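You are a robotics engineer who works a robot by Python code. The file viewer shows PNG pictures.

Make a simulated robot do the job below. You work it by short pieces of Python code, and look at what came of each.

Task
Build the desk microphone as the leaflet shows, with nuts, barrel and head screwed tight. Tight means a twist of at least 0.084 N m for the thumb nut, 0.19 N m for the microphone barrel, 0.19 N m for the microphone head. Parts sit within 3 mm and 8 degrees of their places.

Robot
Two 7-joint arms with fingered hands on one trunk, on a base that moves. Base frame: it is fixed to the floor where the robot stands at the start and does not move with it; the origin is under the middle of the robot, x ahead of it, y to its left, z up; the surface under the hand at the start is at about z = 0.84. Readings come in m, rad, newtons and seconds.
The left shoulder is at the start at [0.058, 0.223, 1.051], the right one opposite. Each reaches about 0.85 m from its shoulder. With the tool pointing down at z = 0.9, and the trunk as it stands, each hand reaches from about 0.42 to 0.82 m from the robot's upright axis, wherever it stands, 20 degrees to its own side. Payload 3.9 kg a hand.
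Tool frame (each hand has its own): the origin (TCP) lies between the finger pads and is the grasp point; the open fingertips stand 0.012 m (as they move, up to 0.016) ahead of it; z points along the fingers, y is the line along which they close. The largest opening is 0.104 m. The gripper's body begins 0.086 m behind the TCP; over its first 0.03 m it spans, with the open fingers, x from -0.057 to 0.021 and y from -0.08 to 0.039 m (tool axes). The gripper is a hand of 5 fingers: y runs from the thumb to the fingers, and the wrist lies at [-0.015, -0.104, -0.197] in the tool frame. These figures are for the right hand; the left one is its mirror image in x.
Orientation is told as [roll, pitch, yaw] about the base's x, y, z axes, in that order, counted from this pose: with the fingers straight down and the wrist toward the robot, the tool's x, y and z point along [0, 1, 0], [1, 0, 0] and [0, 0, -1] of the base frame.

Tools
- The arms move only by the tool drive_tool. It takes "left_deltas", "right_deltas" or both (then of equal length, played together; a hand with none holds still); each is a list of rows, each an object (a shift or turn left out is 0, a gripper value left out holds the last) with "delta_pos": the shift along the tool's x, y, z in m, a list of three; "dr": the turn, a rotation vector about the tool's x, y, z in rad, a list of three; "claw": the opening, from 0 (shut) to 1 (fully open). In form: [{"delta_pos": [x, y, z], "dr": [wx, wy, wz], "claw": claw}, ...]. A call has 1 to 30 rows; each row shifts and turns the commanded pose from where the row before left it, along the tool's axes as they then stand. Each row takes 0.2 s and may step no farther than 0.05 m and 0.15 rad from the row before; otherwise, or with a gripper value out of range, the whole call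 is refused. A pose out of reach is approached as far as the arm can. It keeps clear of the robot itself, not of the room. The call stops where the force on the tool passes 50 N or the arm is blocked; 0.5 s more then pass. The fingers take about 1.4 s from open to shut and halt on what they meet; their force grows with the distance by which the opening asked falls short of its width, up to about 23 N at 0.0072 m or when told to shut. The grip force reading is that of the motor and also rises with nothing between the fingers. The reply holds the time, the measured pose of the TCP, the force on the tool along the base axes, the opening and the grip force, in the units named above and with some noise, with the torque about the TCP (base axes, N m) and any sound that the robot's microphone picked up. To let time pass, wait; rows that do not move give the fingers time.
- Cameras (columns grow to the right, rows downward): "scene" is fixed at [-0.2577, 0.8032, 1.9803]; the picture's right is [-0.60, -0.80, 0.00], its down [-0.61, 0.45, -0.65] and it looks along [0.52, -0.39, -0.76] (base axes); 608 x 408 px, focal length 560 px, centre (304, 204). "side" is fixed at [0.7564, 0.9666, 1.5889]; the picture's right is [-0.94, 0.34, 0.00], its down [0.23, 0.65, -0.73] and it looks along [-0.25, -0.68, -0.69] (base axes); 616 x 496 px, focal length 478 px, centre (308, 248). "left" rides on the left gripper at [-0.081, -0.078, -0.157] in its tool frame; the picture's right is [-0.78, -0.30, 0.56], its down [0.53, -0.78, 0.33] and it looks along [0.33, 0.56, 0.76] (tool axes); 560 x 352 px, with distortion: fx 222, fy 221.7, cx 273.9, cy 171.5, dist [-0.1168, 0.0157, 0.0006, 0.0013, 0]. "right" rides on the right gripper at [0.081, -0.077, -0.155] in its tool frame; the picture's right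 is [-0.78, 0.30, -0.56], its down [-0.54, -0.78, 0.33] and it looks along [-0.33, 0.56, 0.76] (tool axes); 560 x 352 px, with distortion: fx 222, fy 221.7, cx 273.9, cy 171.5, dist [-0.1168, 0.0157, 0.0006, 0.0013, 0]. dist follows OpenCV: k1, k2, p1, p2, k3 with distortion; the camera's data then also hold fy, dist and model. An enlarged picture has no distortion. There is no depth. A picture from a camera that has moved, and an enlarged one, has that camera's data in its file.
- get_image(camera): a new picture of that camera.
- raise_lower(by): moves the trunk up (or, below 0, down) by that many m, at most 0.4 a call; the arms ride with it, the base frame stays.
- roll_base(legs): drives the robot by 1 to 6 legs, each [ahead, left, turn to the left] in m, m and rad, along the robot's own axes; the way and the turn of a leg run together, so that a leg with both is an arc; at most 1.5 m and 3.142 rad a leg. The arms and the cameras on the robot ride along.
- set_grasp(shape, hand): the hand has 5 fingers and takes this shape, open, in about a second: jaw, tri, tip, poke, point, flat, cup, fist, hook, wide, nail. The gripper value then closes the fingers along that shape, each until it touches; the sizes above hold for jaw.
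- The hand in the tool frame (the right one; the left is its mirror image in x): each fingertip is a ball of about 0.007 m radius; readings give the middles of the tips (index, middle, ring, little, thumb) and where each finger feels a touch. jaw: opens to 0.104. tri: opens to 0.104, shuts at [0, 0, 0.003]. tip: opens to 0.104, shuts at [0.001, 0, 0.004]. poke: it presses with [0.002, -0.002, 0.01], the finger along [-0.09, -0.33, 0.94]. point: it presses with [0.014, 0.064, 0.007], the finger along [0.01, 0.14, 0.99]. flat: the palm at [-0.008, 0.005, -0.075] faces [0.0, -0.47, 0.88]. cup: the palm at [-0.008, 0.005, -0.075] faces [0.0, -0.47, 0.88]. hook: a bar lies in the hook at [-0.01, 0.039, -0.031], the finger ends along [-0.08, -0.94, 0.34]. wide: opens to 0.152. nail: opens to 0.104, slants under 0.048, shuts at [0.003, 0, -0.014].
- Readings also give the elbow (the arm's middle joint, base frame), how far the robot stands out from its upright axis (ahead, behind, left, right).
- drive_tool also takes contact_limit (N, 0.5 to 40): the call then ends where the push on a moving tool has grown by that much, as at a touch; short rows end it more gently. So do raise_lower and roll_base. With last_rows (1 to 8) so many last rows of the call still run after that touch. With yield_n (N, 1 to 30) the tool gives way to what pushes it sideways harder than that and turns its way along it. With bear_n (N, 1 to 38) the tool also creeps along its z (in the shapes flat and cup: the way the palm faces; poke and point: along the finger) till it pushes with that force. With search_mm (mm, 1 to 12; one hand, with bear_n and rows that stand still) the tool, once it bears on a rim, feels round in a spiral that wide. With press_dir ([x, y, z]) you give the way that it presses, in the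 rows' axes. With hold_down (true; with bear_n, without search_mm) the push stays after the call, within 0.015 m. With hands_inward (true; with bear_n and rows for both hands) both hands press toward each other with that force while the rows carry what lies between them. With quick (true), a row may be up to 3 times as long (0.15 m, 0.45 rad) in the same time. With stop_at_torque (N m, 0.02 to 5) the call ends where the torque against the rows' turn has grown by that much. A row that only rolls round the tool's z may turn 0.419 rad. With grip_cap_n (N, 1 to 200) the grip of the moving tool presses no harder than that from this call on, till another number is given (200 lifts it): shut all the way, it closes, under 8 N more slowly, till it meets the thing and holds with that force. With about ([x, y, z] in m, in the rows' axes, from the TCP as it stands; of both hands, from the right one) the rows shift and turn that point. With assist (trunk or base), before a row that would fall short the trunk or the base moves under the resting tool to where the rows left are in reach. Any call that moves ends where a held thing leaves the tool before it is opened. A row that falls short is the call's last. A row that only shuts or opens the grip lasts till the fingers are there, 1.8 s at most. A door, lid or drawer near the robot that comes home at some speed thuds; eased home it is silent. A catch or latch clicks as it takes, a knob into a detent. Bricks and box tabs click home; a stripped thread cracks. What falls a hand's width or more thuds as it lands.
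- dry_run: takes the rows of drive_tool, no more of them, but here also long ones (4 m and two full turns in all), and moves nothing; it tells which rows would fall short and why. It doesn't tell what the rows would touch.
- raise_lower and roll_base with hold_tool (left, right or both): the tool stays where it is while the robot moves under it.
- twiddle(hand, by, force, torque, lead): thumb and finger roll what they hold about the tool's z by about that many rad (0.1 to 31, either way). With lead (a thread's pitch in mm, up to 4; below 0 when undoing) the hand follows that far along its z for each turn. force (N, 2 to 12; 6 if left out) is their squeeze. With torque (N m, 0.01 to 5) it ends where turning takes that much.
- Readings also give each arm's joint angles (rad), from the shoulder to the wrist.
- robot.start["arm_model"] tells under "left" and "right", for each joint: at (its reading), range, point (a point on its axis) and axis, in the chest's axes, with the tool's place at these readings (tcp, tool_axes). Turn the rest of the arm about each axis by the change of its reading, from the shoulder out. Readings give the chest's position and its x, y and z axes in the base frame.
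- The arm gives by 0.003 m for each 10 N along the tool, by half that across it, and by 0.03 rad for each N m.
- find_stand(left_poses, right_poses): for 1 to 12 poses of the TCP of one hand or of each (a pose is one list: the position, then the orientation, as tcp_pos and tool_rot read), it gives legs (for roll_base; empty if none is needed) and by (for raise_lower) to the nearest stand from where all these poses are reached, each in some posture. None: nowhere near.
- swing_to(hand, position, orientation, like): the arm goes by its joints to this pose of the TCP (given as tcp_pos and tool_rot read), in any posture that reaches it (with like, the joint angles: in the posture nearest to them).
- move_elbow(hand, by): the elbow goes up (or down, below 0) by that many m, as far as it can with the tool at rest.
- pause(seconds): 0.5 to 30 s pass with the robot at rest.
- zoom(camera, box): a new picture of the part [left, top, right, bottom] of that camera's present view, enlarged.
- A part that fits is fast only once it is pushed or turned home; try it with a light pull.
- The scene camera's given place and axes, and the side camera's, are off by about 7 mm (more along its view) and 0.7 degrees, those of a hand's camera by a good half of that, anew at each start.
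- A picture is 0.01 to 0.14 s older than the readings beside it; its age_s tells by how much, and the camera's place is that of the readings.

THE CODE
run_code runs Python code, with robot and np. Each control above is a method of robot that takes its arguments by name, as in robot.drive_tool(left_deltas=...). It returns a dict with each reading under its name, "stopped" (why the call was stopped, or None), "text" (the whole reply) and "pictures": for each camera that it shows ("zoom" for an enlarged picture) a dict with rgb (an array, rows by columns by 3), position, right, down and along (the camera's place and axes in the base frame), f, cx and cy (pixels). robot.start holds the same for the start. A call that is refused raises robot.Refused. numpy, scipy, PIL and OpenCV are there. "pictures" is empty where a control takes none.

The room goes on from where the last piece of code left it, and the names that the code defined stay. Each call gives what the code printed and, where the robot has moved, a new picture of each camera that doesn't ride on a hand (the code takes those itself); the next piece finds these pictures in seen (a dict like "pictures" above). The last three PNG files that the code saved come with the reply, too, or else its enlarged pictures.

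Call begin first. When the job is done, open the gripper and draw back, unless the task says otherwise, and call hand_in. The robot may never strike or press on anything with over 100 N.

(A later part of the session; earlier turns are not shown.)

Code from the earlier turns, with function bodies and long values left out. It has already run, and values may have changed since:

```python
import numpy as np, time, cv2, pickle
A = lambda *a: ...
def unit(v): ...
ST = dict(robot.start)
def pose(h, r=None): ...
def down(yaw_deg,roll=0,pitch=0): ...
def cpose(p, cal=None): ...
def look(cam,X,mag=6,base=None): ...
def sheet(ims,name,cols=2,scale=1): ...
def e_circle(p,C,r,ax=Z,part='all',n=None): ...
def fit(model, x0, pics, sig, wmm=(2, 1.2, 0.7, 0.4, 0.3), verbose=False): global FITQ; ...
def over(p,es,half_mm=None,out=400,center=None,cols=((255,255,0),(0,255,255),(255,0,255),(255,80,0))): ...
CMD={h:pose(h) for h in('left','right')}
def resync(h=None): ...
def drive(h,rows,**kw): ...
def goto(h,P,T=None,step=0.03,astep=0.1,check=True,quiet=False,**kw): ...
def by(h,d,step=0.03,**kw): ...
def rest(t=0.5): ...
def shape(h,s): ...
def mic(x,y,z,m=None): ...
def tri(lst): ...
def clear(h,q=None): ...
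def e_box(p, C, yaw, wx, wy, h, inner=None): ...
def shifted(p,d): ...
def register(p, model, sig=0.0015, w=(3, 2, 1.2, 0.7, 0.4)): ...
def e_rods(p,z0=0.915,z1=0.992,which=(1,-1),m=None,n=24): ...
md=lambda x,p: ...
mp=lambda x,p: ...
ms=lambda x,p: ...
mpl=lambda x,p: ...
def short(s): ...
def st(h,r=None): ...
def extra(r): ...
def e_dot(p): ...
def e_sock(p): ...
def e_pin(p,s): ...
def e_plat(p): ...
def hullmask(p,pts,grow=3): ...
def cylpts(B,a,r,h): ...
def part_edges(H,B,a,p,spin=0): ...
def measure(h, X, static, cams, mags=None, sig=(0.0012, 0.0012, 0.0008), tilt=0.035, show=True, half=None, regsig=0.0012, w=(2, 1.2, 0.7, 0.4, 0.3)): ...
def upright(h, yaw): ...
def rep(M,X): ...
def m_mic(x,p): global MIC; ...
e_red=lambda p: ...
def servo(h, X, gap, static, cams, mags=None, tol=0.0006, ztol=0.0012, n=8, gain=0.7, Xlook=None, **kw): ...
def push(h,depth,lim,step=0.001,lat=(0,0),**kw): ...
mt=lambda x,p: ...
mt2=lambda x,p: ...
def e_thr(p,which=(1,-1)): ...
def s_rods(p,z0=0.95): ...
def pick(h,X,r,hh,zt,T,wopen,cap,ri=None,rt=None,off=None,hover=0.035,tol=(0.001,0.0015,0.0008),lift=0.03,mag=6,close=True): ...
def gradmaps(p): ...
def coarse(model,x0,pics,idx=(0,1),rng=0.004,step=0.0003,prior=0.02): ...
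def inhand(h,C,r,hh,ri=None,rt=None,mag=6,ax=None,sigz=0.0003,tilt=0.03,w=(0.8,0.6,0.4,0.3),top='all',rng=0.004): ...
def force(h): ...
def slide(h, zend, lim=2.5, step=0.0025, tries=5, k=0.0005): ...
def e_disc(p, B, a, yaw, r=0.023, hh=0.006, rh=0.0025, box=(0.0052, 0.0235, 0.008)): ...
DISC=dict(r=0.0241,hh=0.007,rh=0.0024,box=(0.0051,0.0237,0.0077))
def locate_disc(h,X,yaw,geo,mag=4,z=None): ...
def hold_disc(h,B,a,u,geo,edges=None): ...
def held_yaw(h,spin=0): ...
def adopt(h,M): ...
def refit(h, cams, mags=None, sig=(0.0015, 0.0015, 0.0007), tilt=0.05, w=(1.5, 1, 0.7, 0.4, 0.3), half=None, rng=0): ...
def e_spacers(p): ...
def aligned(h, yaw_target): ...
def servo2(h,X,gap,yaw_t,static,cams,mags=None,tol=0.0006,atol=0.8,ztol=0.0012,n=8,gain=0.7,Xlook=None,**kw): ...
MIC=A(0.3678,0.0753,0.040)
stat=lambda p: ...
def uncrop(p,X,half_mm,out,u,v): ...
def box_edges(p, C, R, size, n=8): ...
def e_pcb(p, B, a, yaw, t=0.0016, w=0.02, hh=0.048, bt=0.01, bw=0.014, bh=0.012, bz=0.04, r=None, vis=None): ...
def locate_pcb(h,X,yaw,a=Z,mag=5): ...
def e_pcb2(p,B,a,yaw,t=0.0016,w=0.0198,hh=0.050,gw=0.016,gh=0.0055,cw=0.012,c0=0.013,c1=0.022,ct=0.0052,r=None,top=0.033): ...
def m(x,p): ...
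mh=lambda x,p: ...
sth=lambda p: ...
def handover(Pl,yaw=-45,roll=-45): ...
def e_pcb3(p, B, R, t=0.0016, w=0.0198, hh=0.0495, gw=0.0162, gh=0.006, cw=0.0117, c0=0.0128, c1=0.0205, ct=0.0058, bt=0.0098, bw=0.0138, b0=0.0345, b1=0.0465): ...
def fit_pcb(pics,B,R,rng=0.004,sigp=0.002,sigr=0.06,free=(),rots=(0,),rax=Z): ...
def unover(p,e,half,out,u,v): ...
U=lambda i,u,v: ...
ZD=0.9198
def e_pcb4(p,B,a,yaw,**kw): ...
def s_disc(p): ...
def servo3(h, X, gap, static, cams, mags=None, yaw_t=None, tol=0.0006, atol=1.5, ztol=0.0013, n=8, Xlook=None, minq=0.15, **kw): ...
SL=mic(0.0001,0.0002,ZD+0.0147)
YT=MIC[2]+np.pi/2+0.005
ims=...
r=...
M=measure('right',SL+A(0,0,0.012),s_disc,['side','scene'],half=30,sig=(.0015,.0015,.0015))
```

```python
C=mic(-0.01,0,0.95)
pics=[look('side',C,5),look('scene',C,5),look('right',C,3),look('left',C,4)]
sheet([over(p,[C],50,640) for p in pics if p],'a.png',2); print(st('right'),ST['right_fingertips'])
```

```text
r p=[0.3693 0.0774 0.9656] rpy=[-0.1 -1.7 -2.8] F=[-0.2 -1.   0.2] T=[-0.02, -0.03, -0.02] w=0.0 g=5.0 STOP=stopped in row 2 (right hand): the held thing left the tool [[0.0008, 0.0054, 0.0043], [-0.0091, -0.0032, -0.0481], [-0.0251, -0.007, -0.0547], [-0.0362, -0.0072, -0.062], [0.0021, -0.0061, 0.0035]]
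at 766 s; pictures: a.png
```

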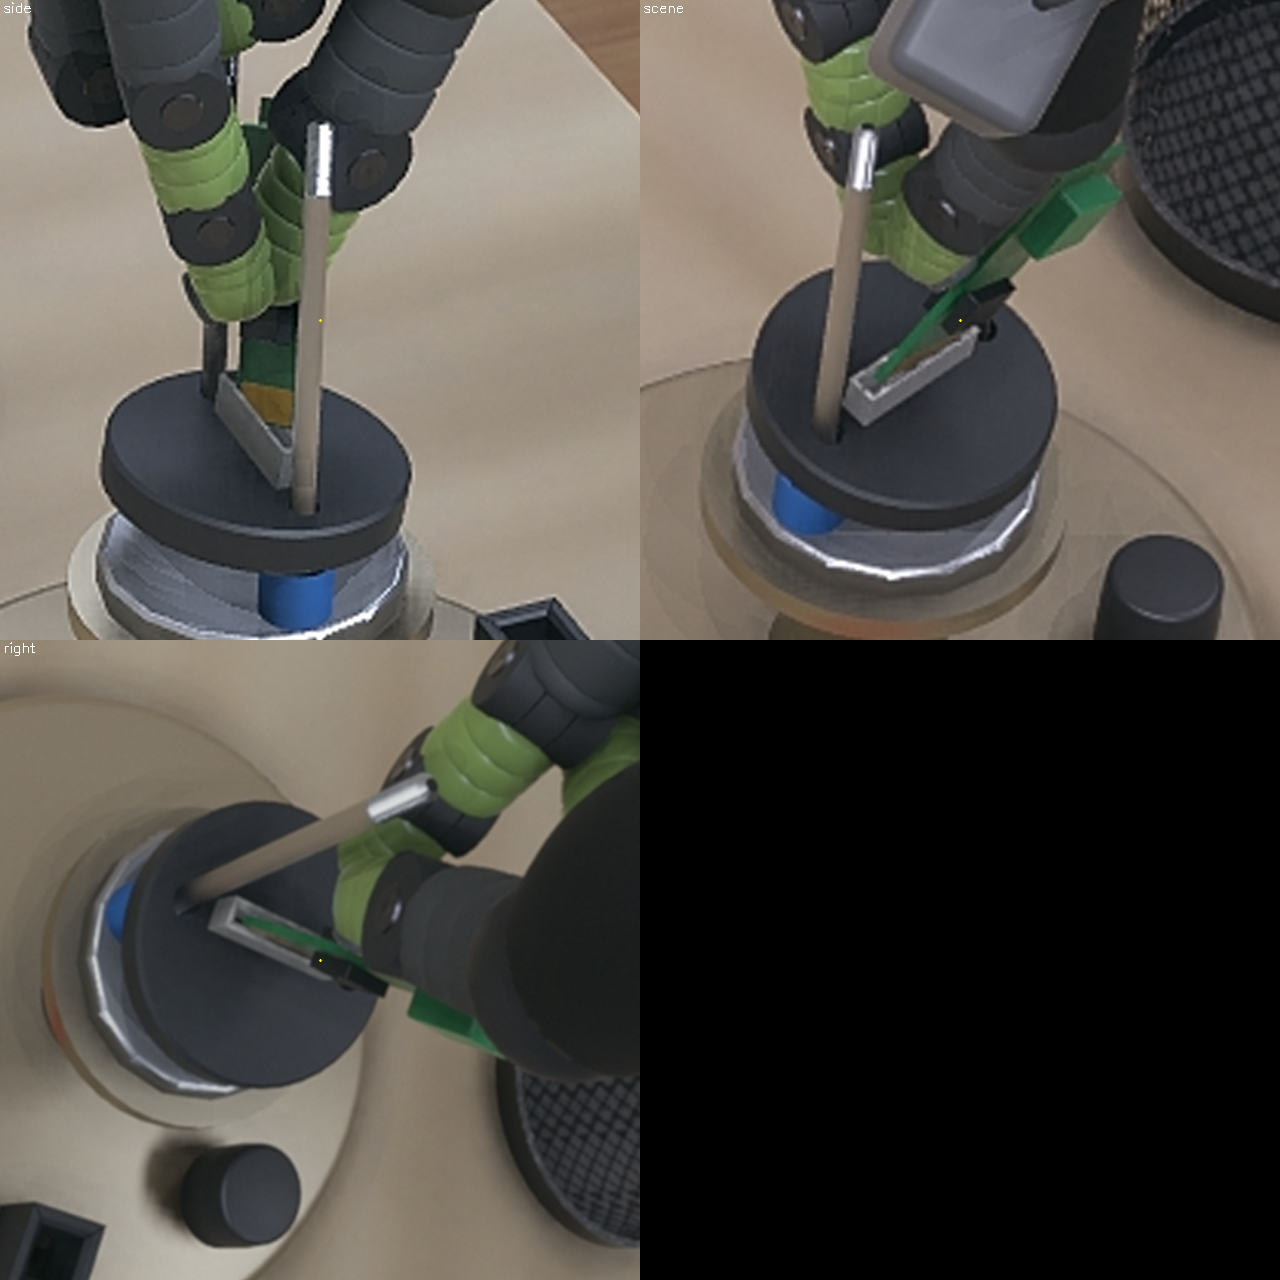

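```python
ims=[]
for k,d in enumerate([A(0.003,0.001,0.002),A(0.003,0.001,0.002),A(0.003,0.0,0.003)]):
    r=by('right',d,0.001,quiet=True); rest(); print(st('right'),extra(r),ST.get('right_touch'))
    ims+=[over(look(c,C,5),[C],50,400) for c in('side','scene')]
    if not ST.get('right_touch'): break
sheet(ims,'a.png',4)
```

```text
r p=[0.3731 0.0762 0.9683] rpy=[-0.1 -1.7 -2.8] F=[ 0.4 -0.   0.3] T=[0.04, -0.01, 0.02] w=0.0 g=13.3  None
at 770 s; pictures: scene, side, a.png
```

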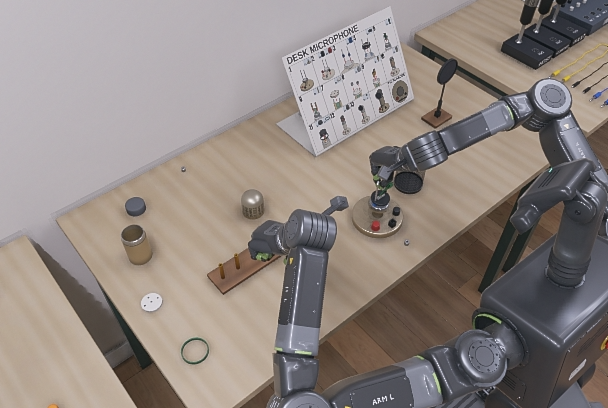

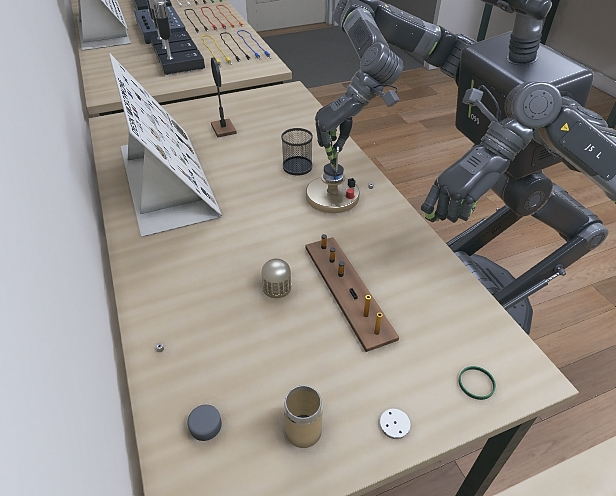

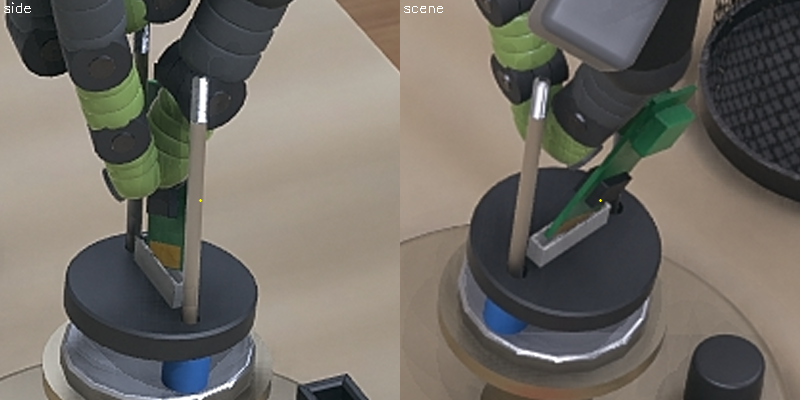

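```python
import os
s=open('lib10.py').read(); print(s[6800:8700])
X=mic(-0.01,-0.015,0.955)
ims=[look('side',X,6),look('scene',X,6),look('right',X,2.5),look('left',X,4)]
sheet(ims,'a.png',2)
print(st('right')); print(st('left'))
```

```text
k=0.0005):
    # go down to the TCP height zend, giving way to sideways forces
    for i in range(tries):
        F=force(h); d=pose(h)[0][2]-zend
        if d<0.0015: return None
        lat=np.clip(F[:2]*k,-0.0012,0.0012) if np.linalg.norm(F[:2])>0.9 else (0,0)
        s=push(h,d,lim,step=step,lat=lat)
        if not s: return None
        if force(h)[2]>1.5*max(1,np.linalg.norm(force(h)[:2])): return s
    return s

        B,a=un(x); return part_edges(H,B+(0 if p['cam']==h 
(Pl, yaw=-45, roll=-45)
r p=[0.3731 0.0762 0.9683] rpy=[-0.1 -1.7 -2.8] F=[ 0.4 -0.   0.3] T=[0.04, -0.01, 0.02] w=0.0 g=13.3
l p=[0.3002 0.4394 1.0393] rpy=[-0.3 -0.2  9.9] F=[ 0.1  0.5 -0.1] T=[0.01, 0.0, 0.02] w=0.0369 g=0.0
at 770 s; pictures: a.png
```

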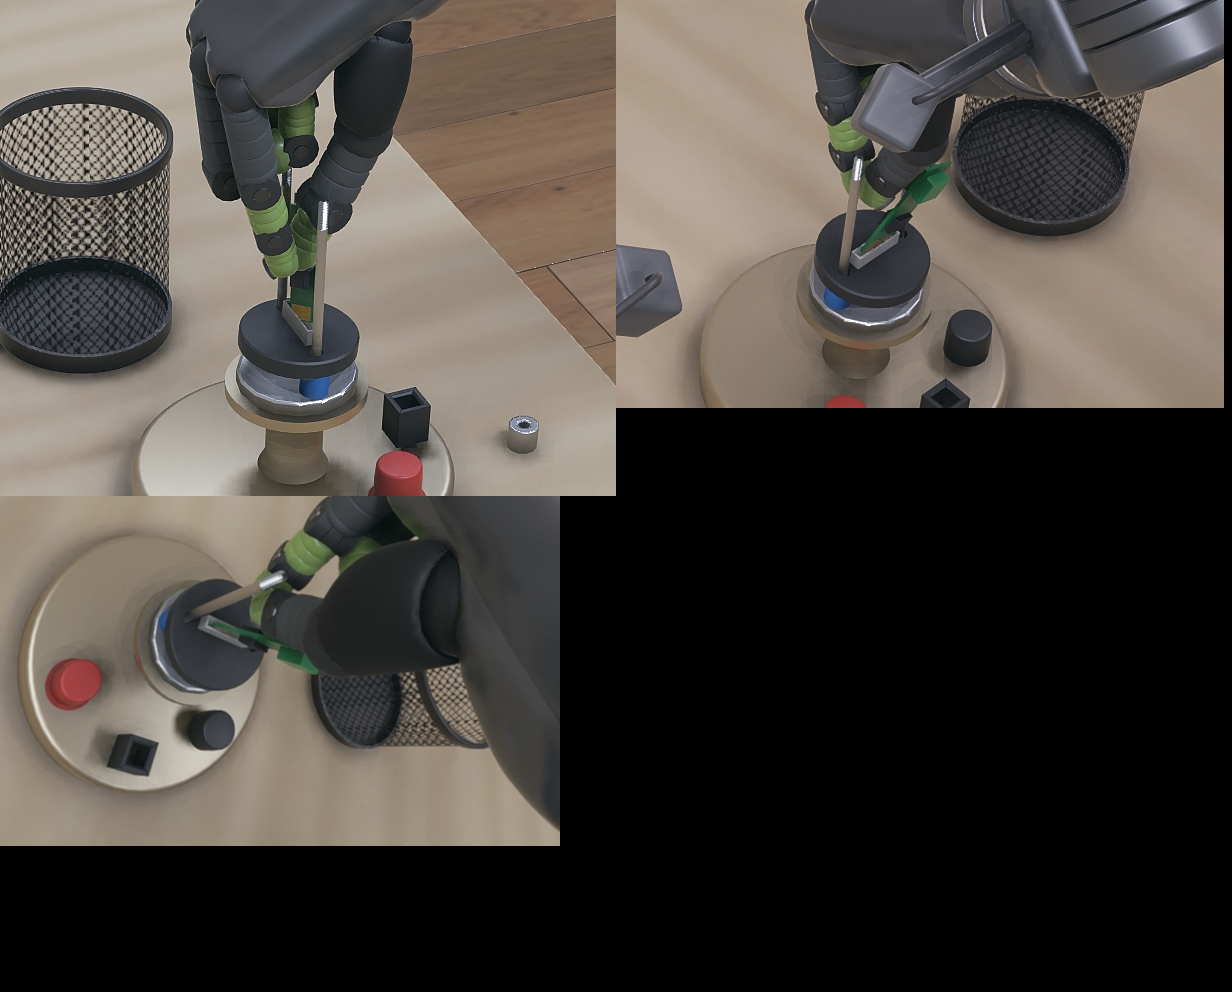

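```python
resync()
r=by('right',A(0.002,0,0.006),0.002,contact_limit=2.5); 
r=by('right',A(0,0,0.06),0.005,contact_limit=2.5); rest()
print(ST.get('right_touch'))
X=mic(-0.01,-0.015,0.955)
PS=[look('side',X,6),look('scene',X,6),look('right',X,4)]
sheet(PS,'a.png',2)
```

```text
r p=[0.3745 0.077  0.9736] rpy=[-0.1 -1.7 -2.8] F=[0.4 0.6 0.7] T=[-0.02, -0.03, 0.0] w=0.0 g=13.0 
r p=[0.3745 0.0794 1.0326] rpy=[-0.1 -1.7 -2.8] F=[0.  0.4 0.6] T=[-0.03, -0.01, -0.01] w=0.0 g=13.0 
None
at 776 s; pictures: scene, side, a.png
```

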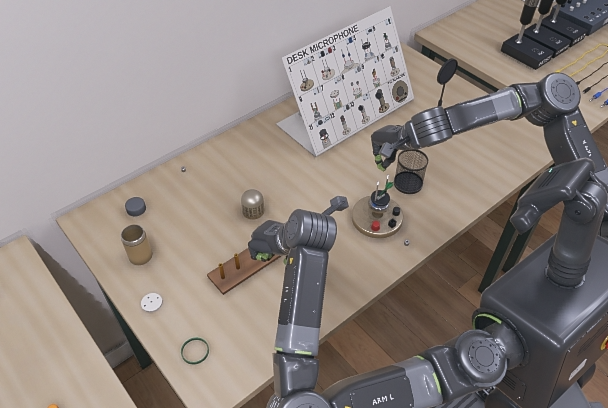

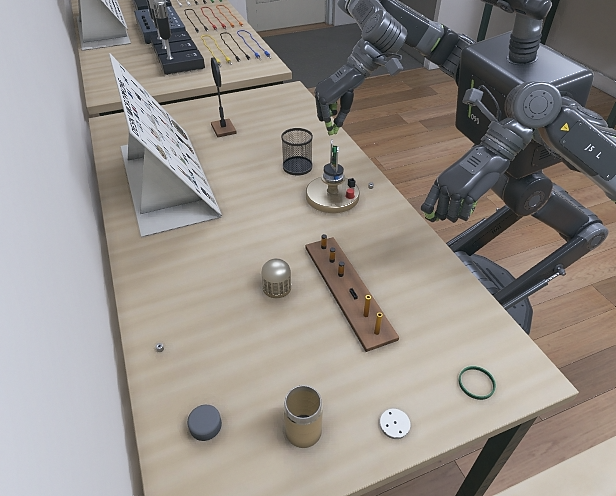

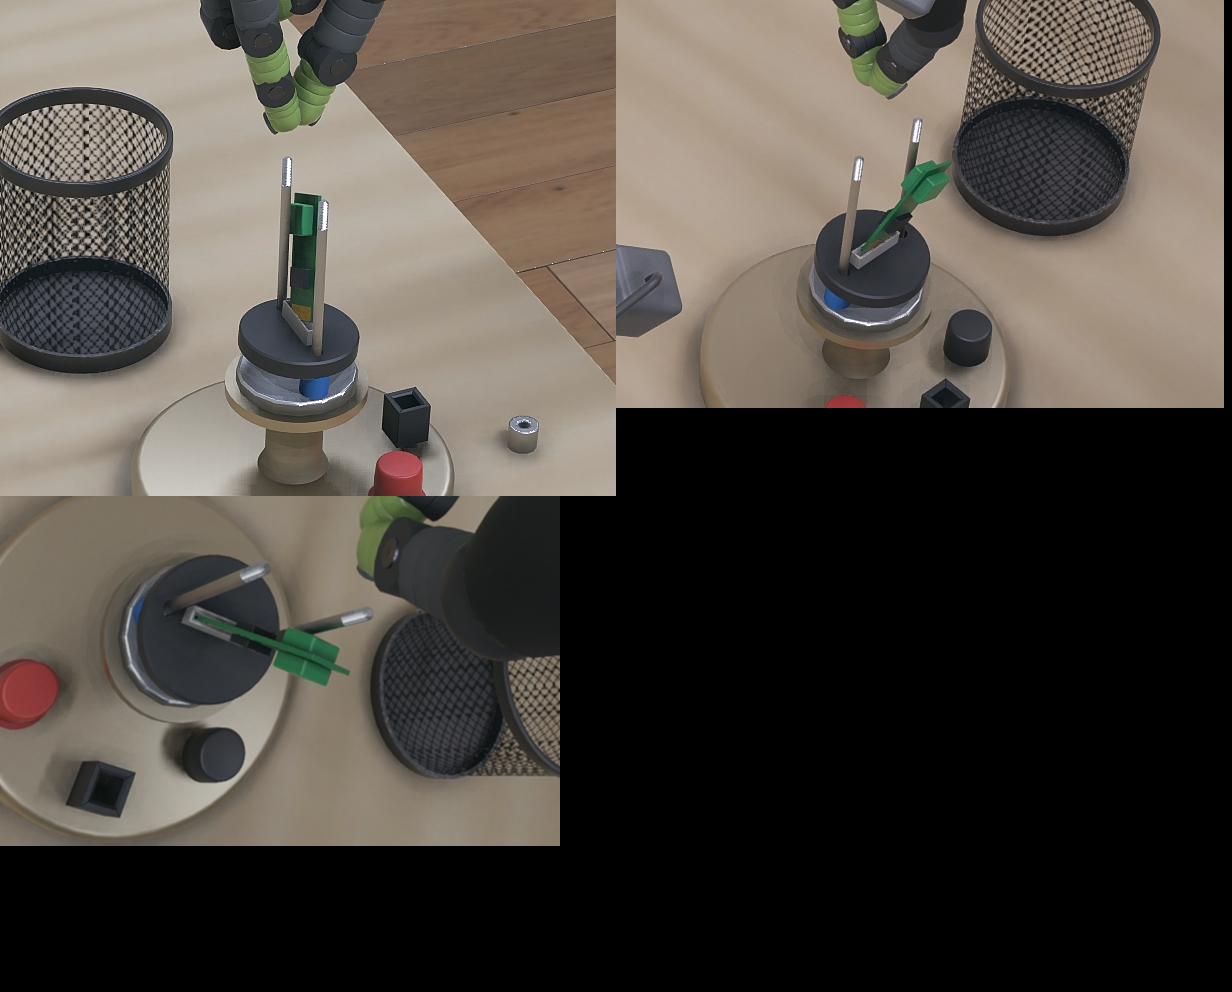

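```python
Xc=mic(-0.005,-0.01,0.948)
sheet([over(p,[Xc[None]],42,620,center=Xc) for p in PS],'a.png',3)
print(tri([(PS[0],321,196),(PS[1],335,163),(PS[2],349,176)]))
print(tri([(PS[0],295,194),(PS[1],315,161)]))
```

```text
(array([0.3538, 0.0518, 0.9769]), array([4.3, 1.8, 3.2]))
(array([0.3616, 0.0534, 0.9758]), array([1.1, 1.1]))
at 776 s; pictures: a.png
```

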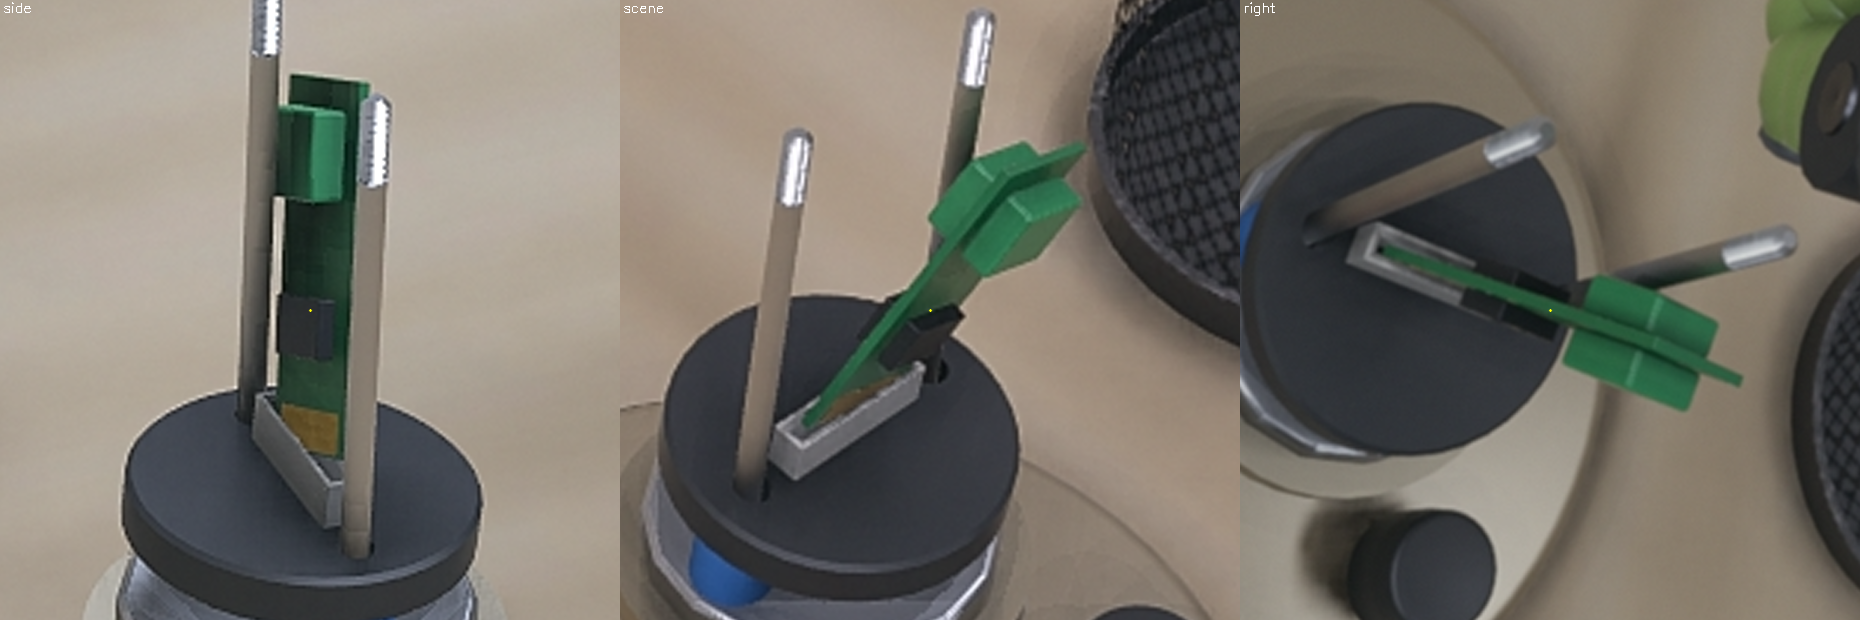

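```python
U=lambda i,u,v: uncrop(PS[i],Xc,42,620,u,v)
c1,e1=tri([U(0,368,82),U(1,383,178)]); c2,e2=tri([U(0,291,73),U(1,466,146),U(2,502,380)]); c3,e3=tri([U(0,343,458),U(1,188,428),U(2,143,248)])
print(c1,e1,c2,e2,c3,e3,np.linalg.norm(c1-c2),np.linalg.norm(c1-c3))
a=unit(c1-c3); u=unit((c1-c2)-a*((c1-c2)@a)); Rp=np.c_[np.cross(u,a),u,a]; Bp=c3-u*0.0099
Bp,Rp,ims,fr=fit_pcb(PS,Bp,Rp,rng=0.0,free=('right',))
print(Bp,Rp); 
sheet(ims,'a.png',3)
blk=Bp+Rp[:,2]*0.0405; print('block',blk)
```

```text
[0.3554 0.0638 0.9806] [0.5 0.5] [0.3584 0.0456 0.9718] [0.9 0.7 1.1] [0.365  0.0853 0.9366] [1.2 0.8 1.3] 0.020437232170669773 0.0499261847336301
 pcb q [0.53, 0.46, 0.63] free [ 0.1 -0.1 -0.1]
[0.3666 0.0755 0.9325] [[ 0.9706 -0.1328 -0.2009]
 [ 0.036   0.9048 -0.4243]
 [ 0.2381  0.4046  0.8829]]
block [0.3584 0.0583 0.9683]
at 776 s; pictures: a.png
```

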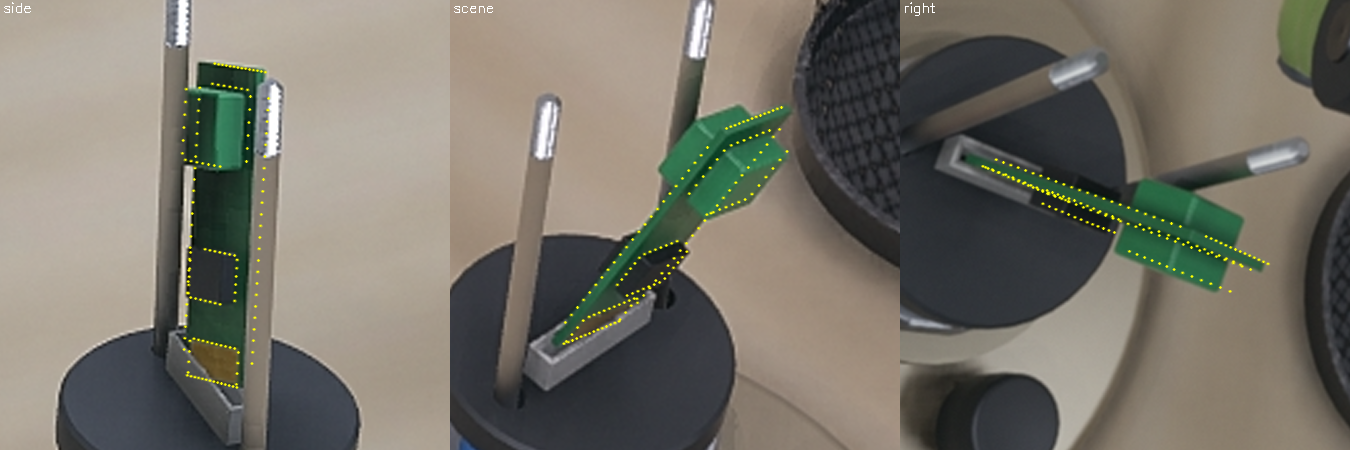

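```python
print(DISC)
def fit_disc(pics,B=None):
    B=mic(0,0,ZD) if B is None else B
    m=lambda x,p: e_disc(p,B+x[:3],unit(A(x[3],x[4],1)),MIC[2]+np.pi/2+x[5],**DISC)
    best=None
    for t in(0,-0.08,-0.15):
        x=fit(m,A(0,0,0,t,0,0),pics,[0.001,0.001,0.001,0.08,0.03,0.03],(1.5,1,0.7,0.4,0.3))
        if best is None or sum(FITQ)>sum(best[0]): best=(list(FITQ),x)
    q,x=best; print('disc off',(x[:3]*1000).round(1),'tilt/yaw',np.degrees(x[3:]).round(1),q)
    return [over(p,m(x,p),32,400) for p in pics]
ims=fit_disc(PS[:2])
goto('right',A(0.33,0.02,1.06),down(0,0,-35))
shape('right','poke'); rest(); P,T=pose('right')
print(st('right'),clear('right')); print((np.array(ST['right_fingertips'])-P)@T)
ims+=[look('side',P+A(-0.02,0,0.03),5),look('scene',P+A(-0.02,0,0.03),5)]
sheet(ims,'a.png',2)
```

```text
{'r': 0.0241, 'hh': 0.007, 'rh': 0.0024, 'box': (0.0051, 0.0237, 0.0077)}
disc off [-0.3 -0.5  0.2] tilt/yaw [-4.   0.8  0. ] [0.53, 0.66]
r p=[0.3288 0.0199 1.0581] rpy=[  0.2 -34.8   0.1] F=[-0.5  0.6  0.1] T=[-0.01, -0.02, 0.01] w=0.0 g=12.7 
r p=[0.3288 0.02   1.058 ] rpy=[  0.2 -34.7   0. ] F=[-0.1 -0.2 -0.2] T=[0.02, -0.01, 0.0] w=0.0 g=0.0 mic 223mm
[[-0.0215 -0.8699  0.6809]
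 [-0.0271 -0.9064  0.716 ]
 [-0.0299 -0.9247  0.7135]
 [-0.0307 -0.9386  0.712 ]
 [-0.0254 -0.8921  0.719 ]]
at 780 s; pictures: scene, side, a.png
```

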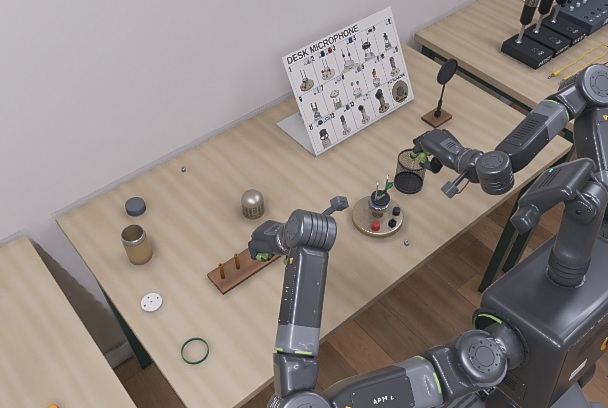

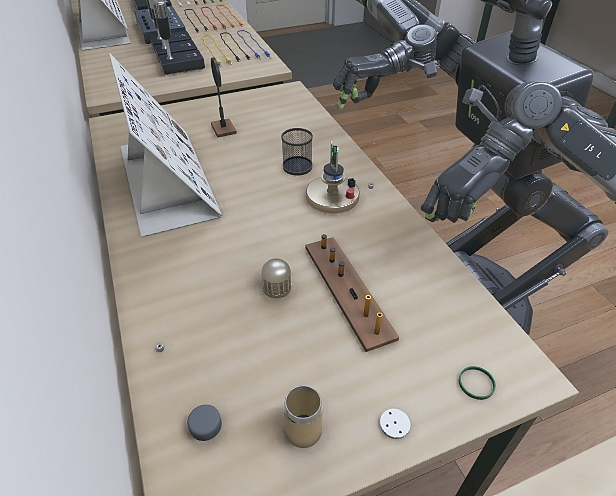

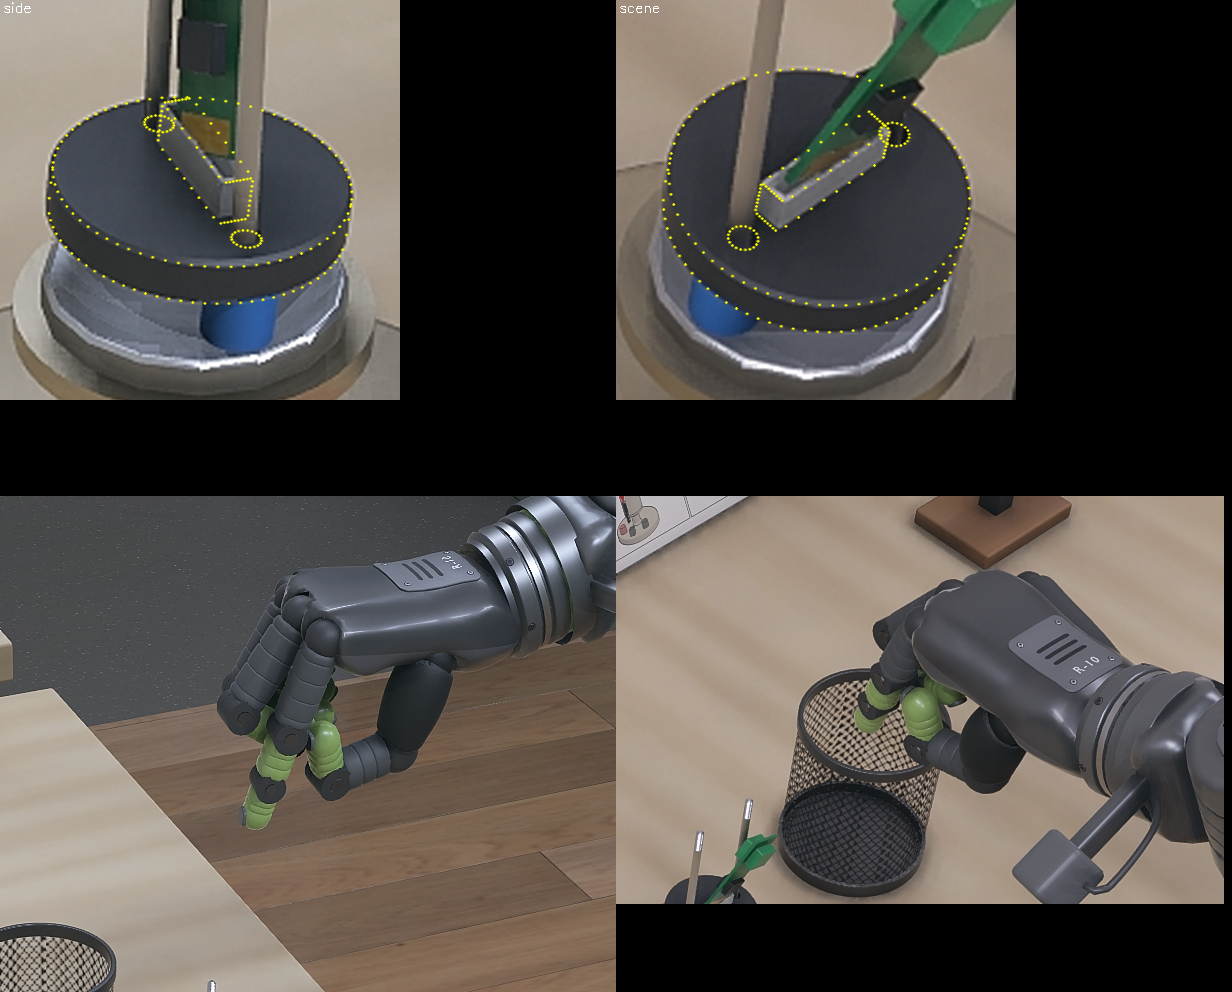

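```python
print(np.array(ST['right_fingertips']))
TIPO=np.array(ST['right_fingertips'])[0]
Tp=down(0,0,-38)
def tipto(h,X,T,**kw): return goto(h,X-T@TIPO,T,**kw)
tipto('right',A(0.350,0.028,1.01),Tp,step=0.015,quiet=True)
tipto('right',A(0.3565,0.033,0.9635),Tp,step=0.005,contact_limit=2); rest()
P,T=pose('right'); tp=P+T@TIPO; print(tp,clear('right'))
def ball(p,C,r=0.007):
    o,_=cpose(p); return e_circle(p,C,r,unit(o-C),n=24)
def peek(h,X,cams=('side','scene'),half=45,mags={},extra_e=None):
    P,T=pose(h); t=np.array(ST[h+'_fingertips']); out=[]
    for c in cams:
        p=look(c,X,mags.get(c,6 if c in('side','scene') else 3))
        if p is None: continue
        es=[ball(p,P+T@t[0])]+([extra_e(p)] if extra_e else [])
        out.append(over(p,es,half,520,center=X))
    return out
sheet(peek('right',mic(-0.005,-0.015,0.955),('side','scene','right')),'a.png',3)
```

```text
[[ 0.0017  0.0012  0.0028]
 [-0.0083 -0.0042 -0.0469]
 [-0.0248 -0.007  -0.0552]
 [-0.0371 -0.0079 -0.0619]
 [ 0.0051 -0.0025 -0.0412]]
r p=[0.3551 0.0314 0.9642] rpy=[  0.2 -37.9   0.1] F=[-0.1  0.4  0.1] T=[-0.02, 0.04, 0.0] w=0.0 g=0.1 
[0.3578 0.0329 0.9628] table 155mm
at 785 s; pictures: scene, side, a.png
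```

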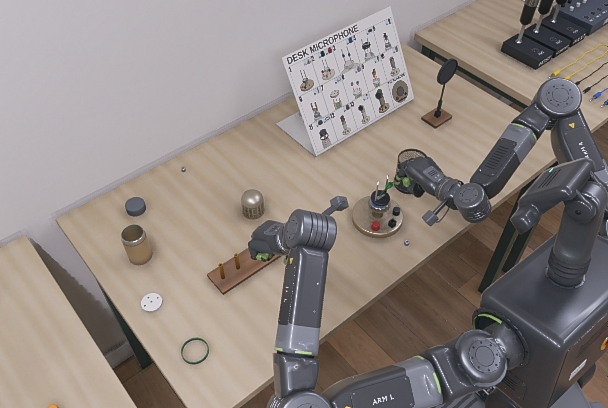

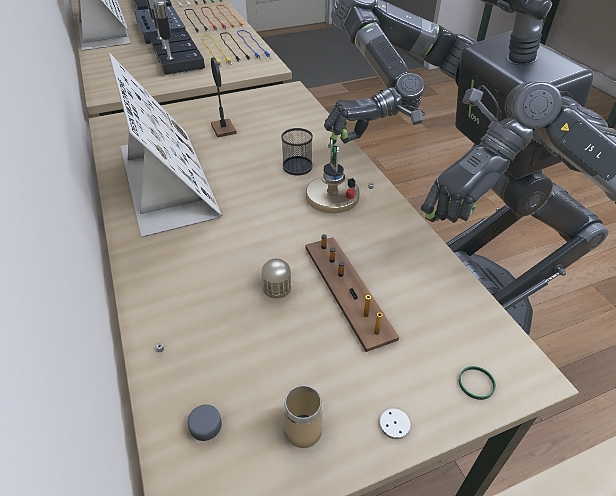

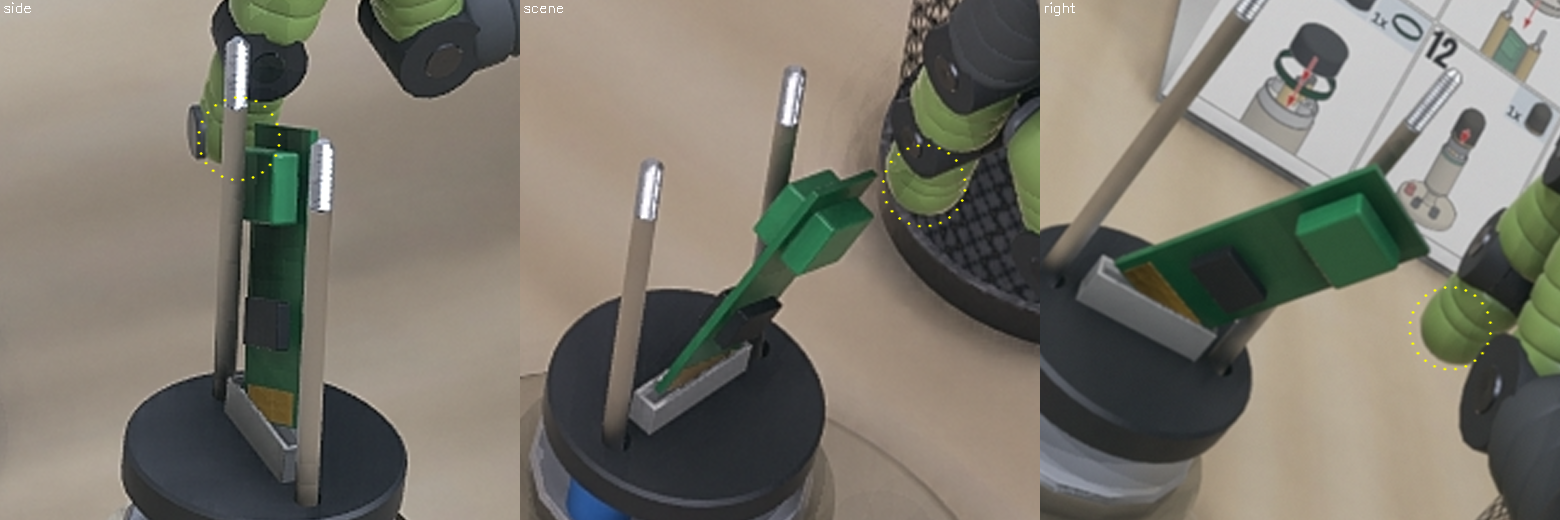

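```python
by('right',A(-0.0008,0.011,0.001),0.001,contact_limit=3); rest(); print(st('right'),ST.get('right_touch'))
sheet(peek('right',mic(-0.005,-0.015,0.955),('side','scene','right')),'a.png',3)
```

```text
r p=[0.3526 0.042  0.9671] rpy=[  0.2 -37.9   0.1] F=[-1.  -0.6 -0.4] T=[-0.01, -0.03, 0.04] w=0.0 g=0.0 
r p=[0.3523 0.042  0.967 ] rpy=[  0.2 -37.9   0.1] F=[-1.5 -0.1 -0.6] T=[0.05, 0.0, 0.04] w=0.0 g=0.2 [[0.0056, 0.008, -0.0021], None, None, None, None]
at 789 s; pictures: scene, side, a.png
```

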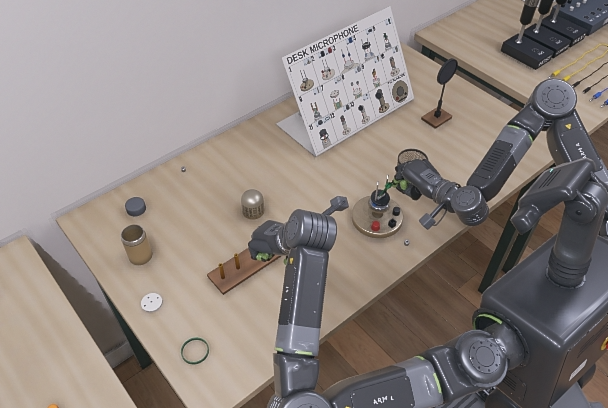

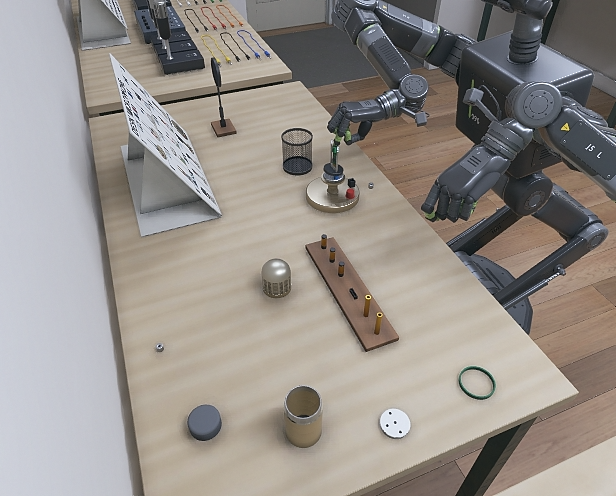

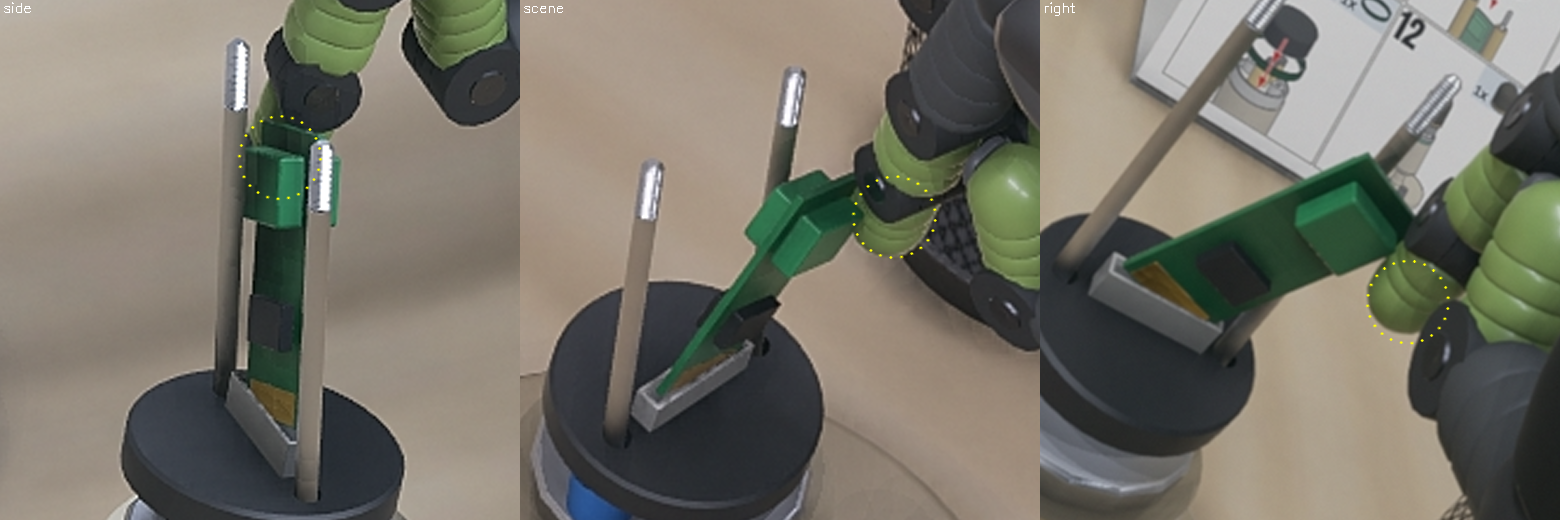

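```python
by('right',A(0,-0.009,0),0.002,quiet=True); rest()
X=mic(-0.01,-0.015,0.955); PS=[look('side',X,6),look('scene',X,6),look('right',X,4)]
Bp,Rp,ims,fr=fit_pcb(PS,Bp,Rp,rng=0.0,free=('right',)); cor=Bp+Rp@A(0,-0.0099,0.0495); print(Bp,Rp[:,2],'corner',cor,fr)
Tp=down(0,0,-32)
tipto('right',A(cor[0]+0.0012,cor[1]-0.011,cor[2]-0.0025),Tp,step=0.003,contact_limit=2); rest(); P,T=pose('right'); print(P+T@TIPO)
sheet(peek('right',mic(-0.005,-0.015,0.955),('side','scene','right'))+ims,'a.png',3)
```

```text
pcb q [0.51, 0.49, 0.52] free [-1.1  1.3  0.4]
[0.3666 0.076  0.9314] [-0.1964 -0.3992  0.8956] corner [0.3579 0.0471 0.9719] [-0.0011  0.0013  0.0004]
r p=[0.3558 0.0332 0.9692] rpy=[ -0.5 -32.3   0.4] F=[-1.2 -0.7 -0.7] T=[0.01, 0.02, 0.0] w=0.0 g=0.1 
[0.3584 0.0349 0.968 ]
at 793 s; pictures: scene, side, a.png
```

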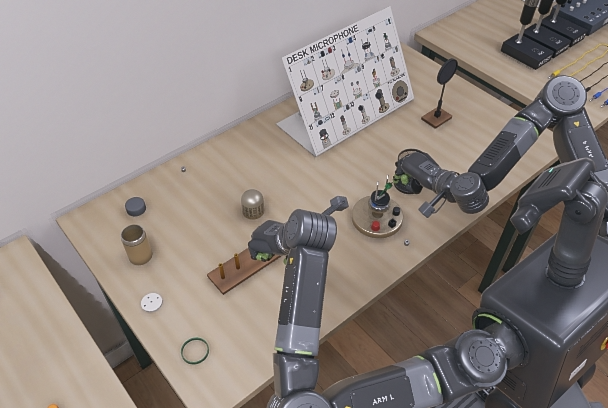

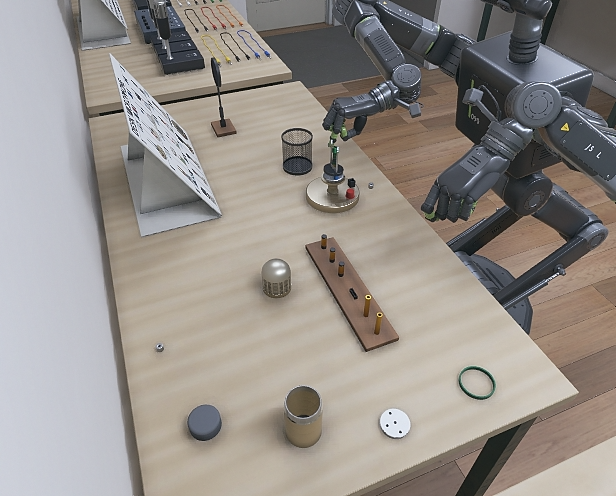

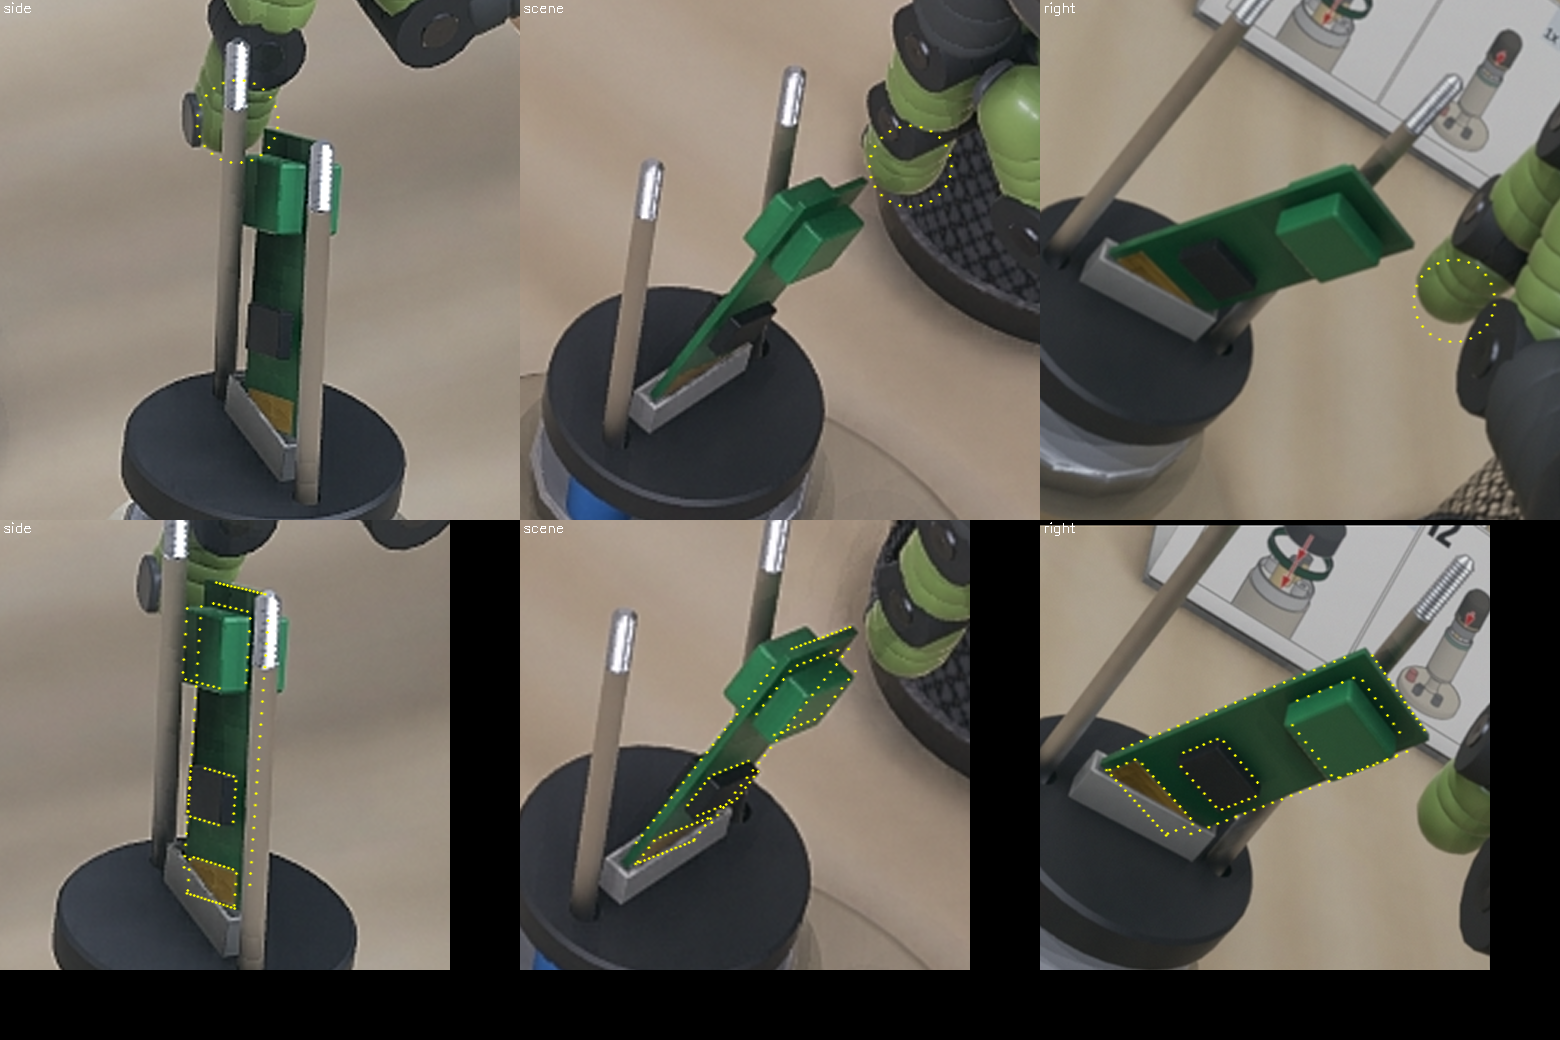

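```python
by('right',A(0.0,0.011,0.002),0.001,contact_limit=3); rest(); print(st('right'),ST.get('right_touch'))
sheet(peek('right',mic(-0.005,-0.015,0.955),('side','scene','right')),'a.png',3)
```

```text
r p=[0.355  0.0464 0.9725] rpy=[ -0.3 -32.3   0.1] F=[0.6 0.  0.2] T=[-0.02, -0.02, 0.02] w=0.0 g=0.0 
r p=[0.355  0.0465 0.9724] rpy=[ -0.3 -32.3   0.1] F=[-0.2 -0.4 -0.1] T=[-0.03, 0.01, -0.01] w=0.0 g=0.0 None
at 796 s; pictures: scene, side, a.png
```

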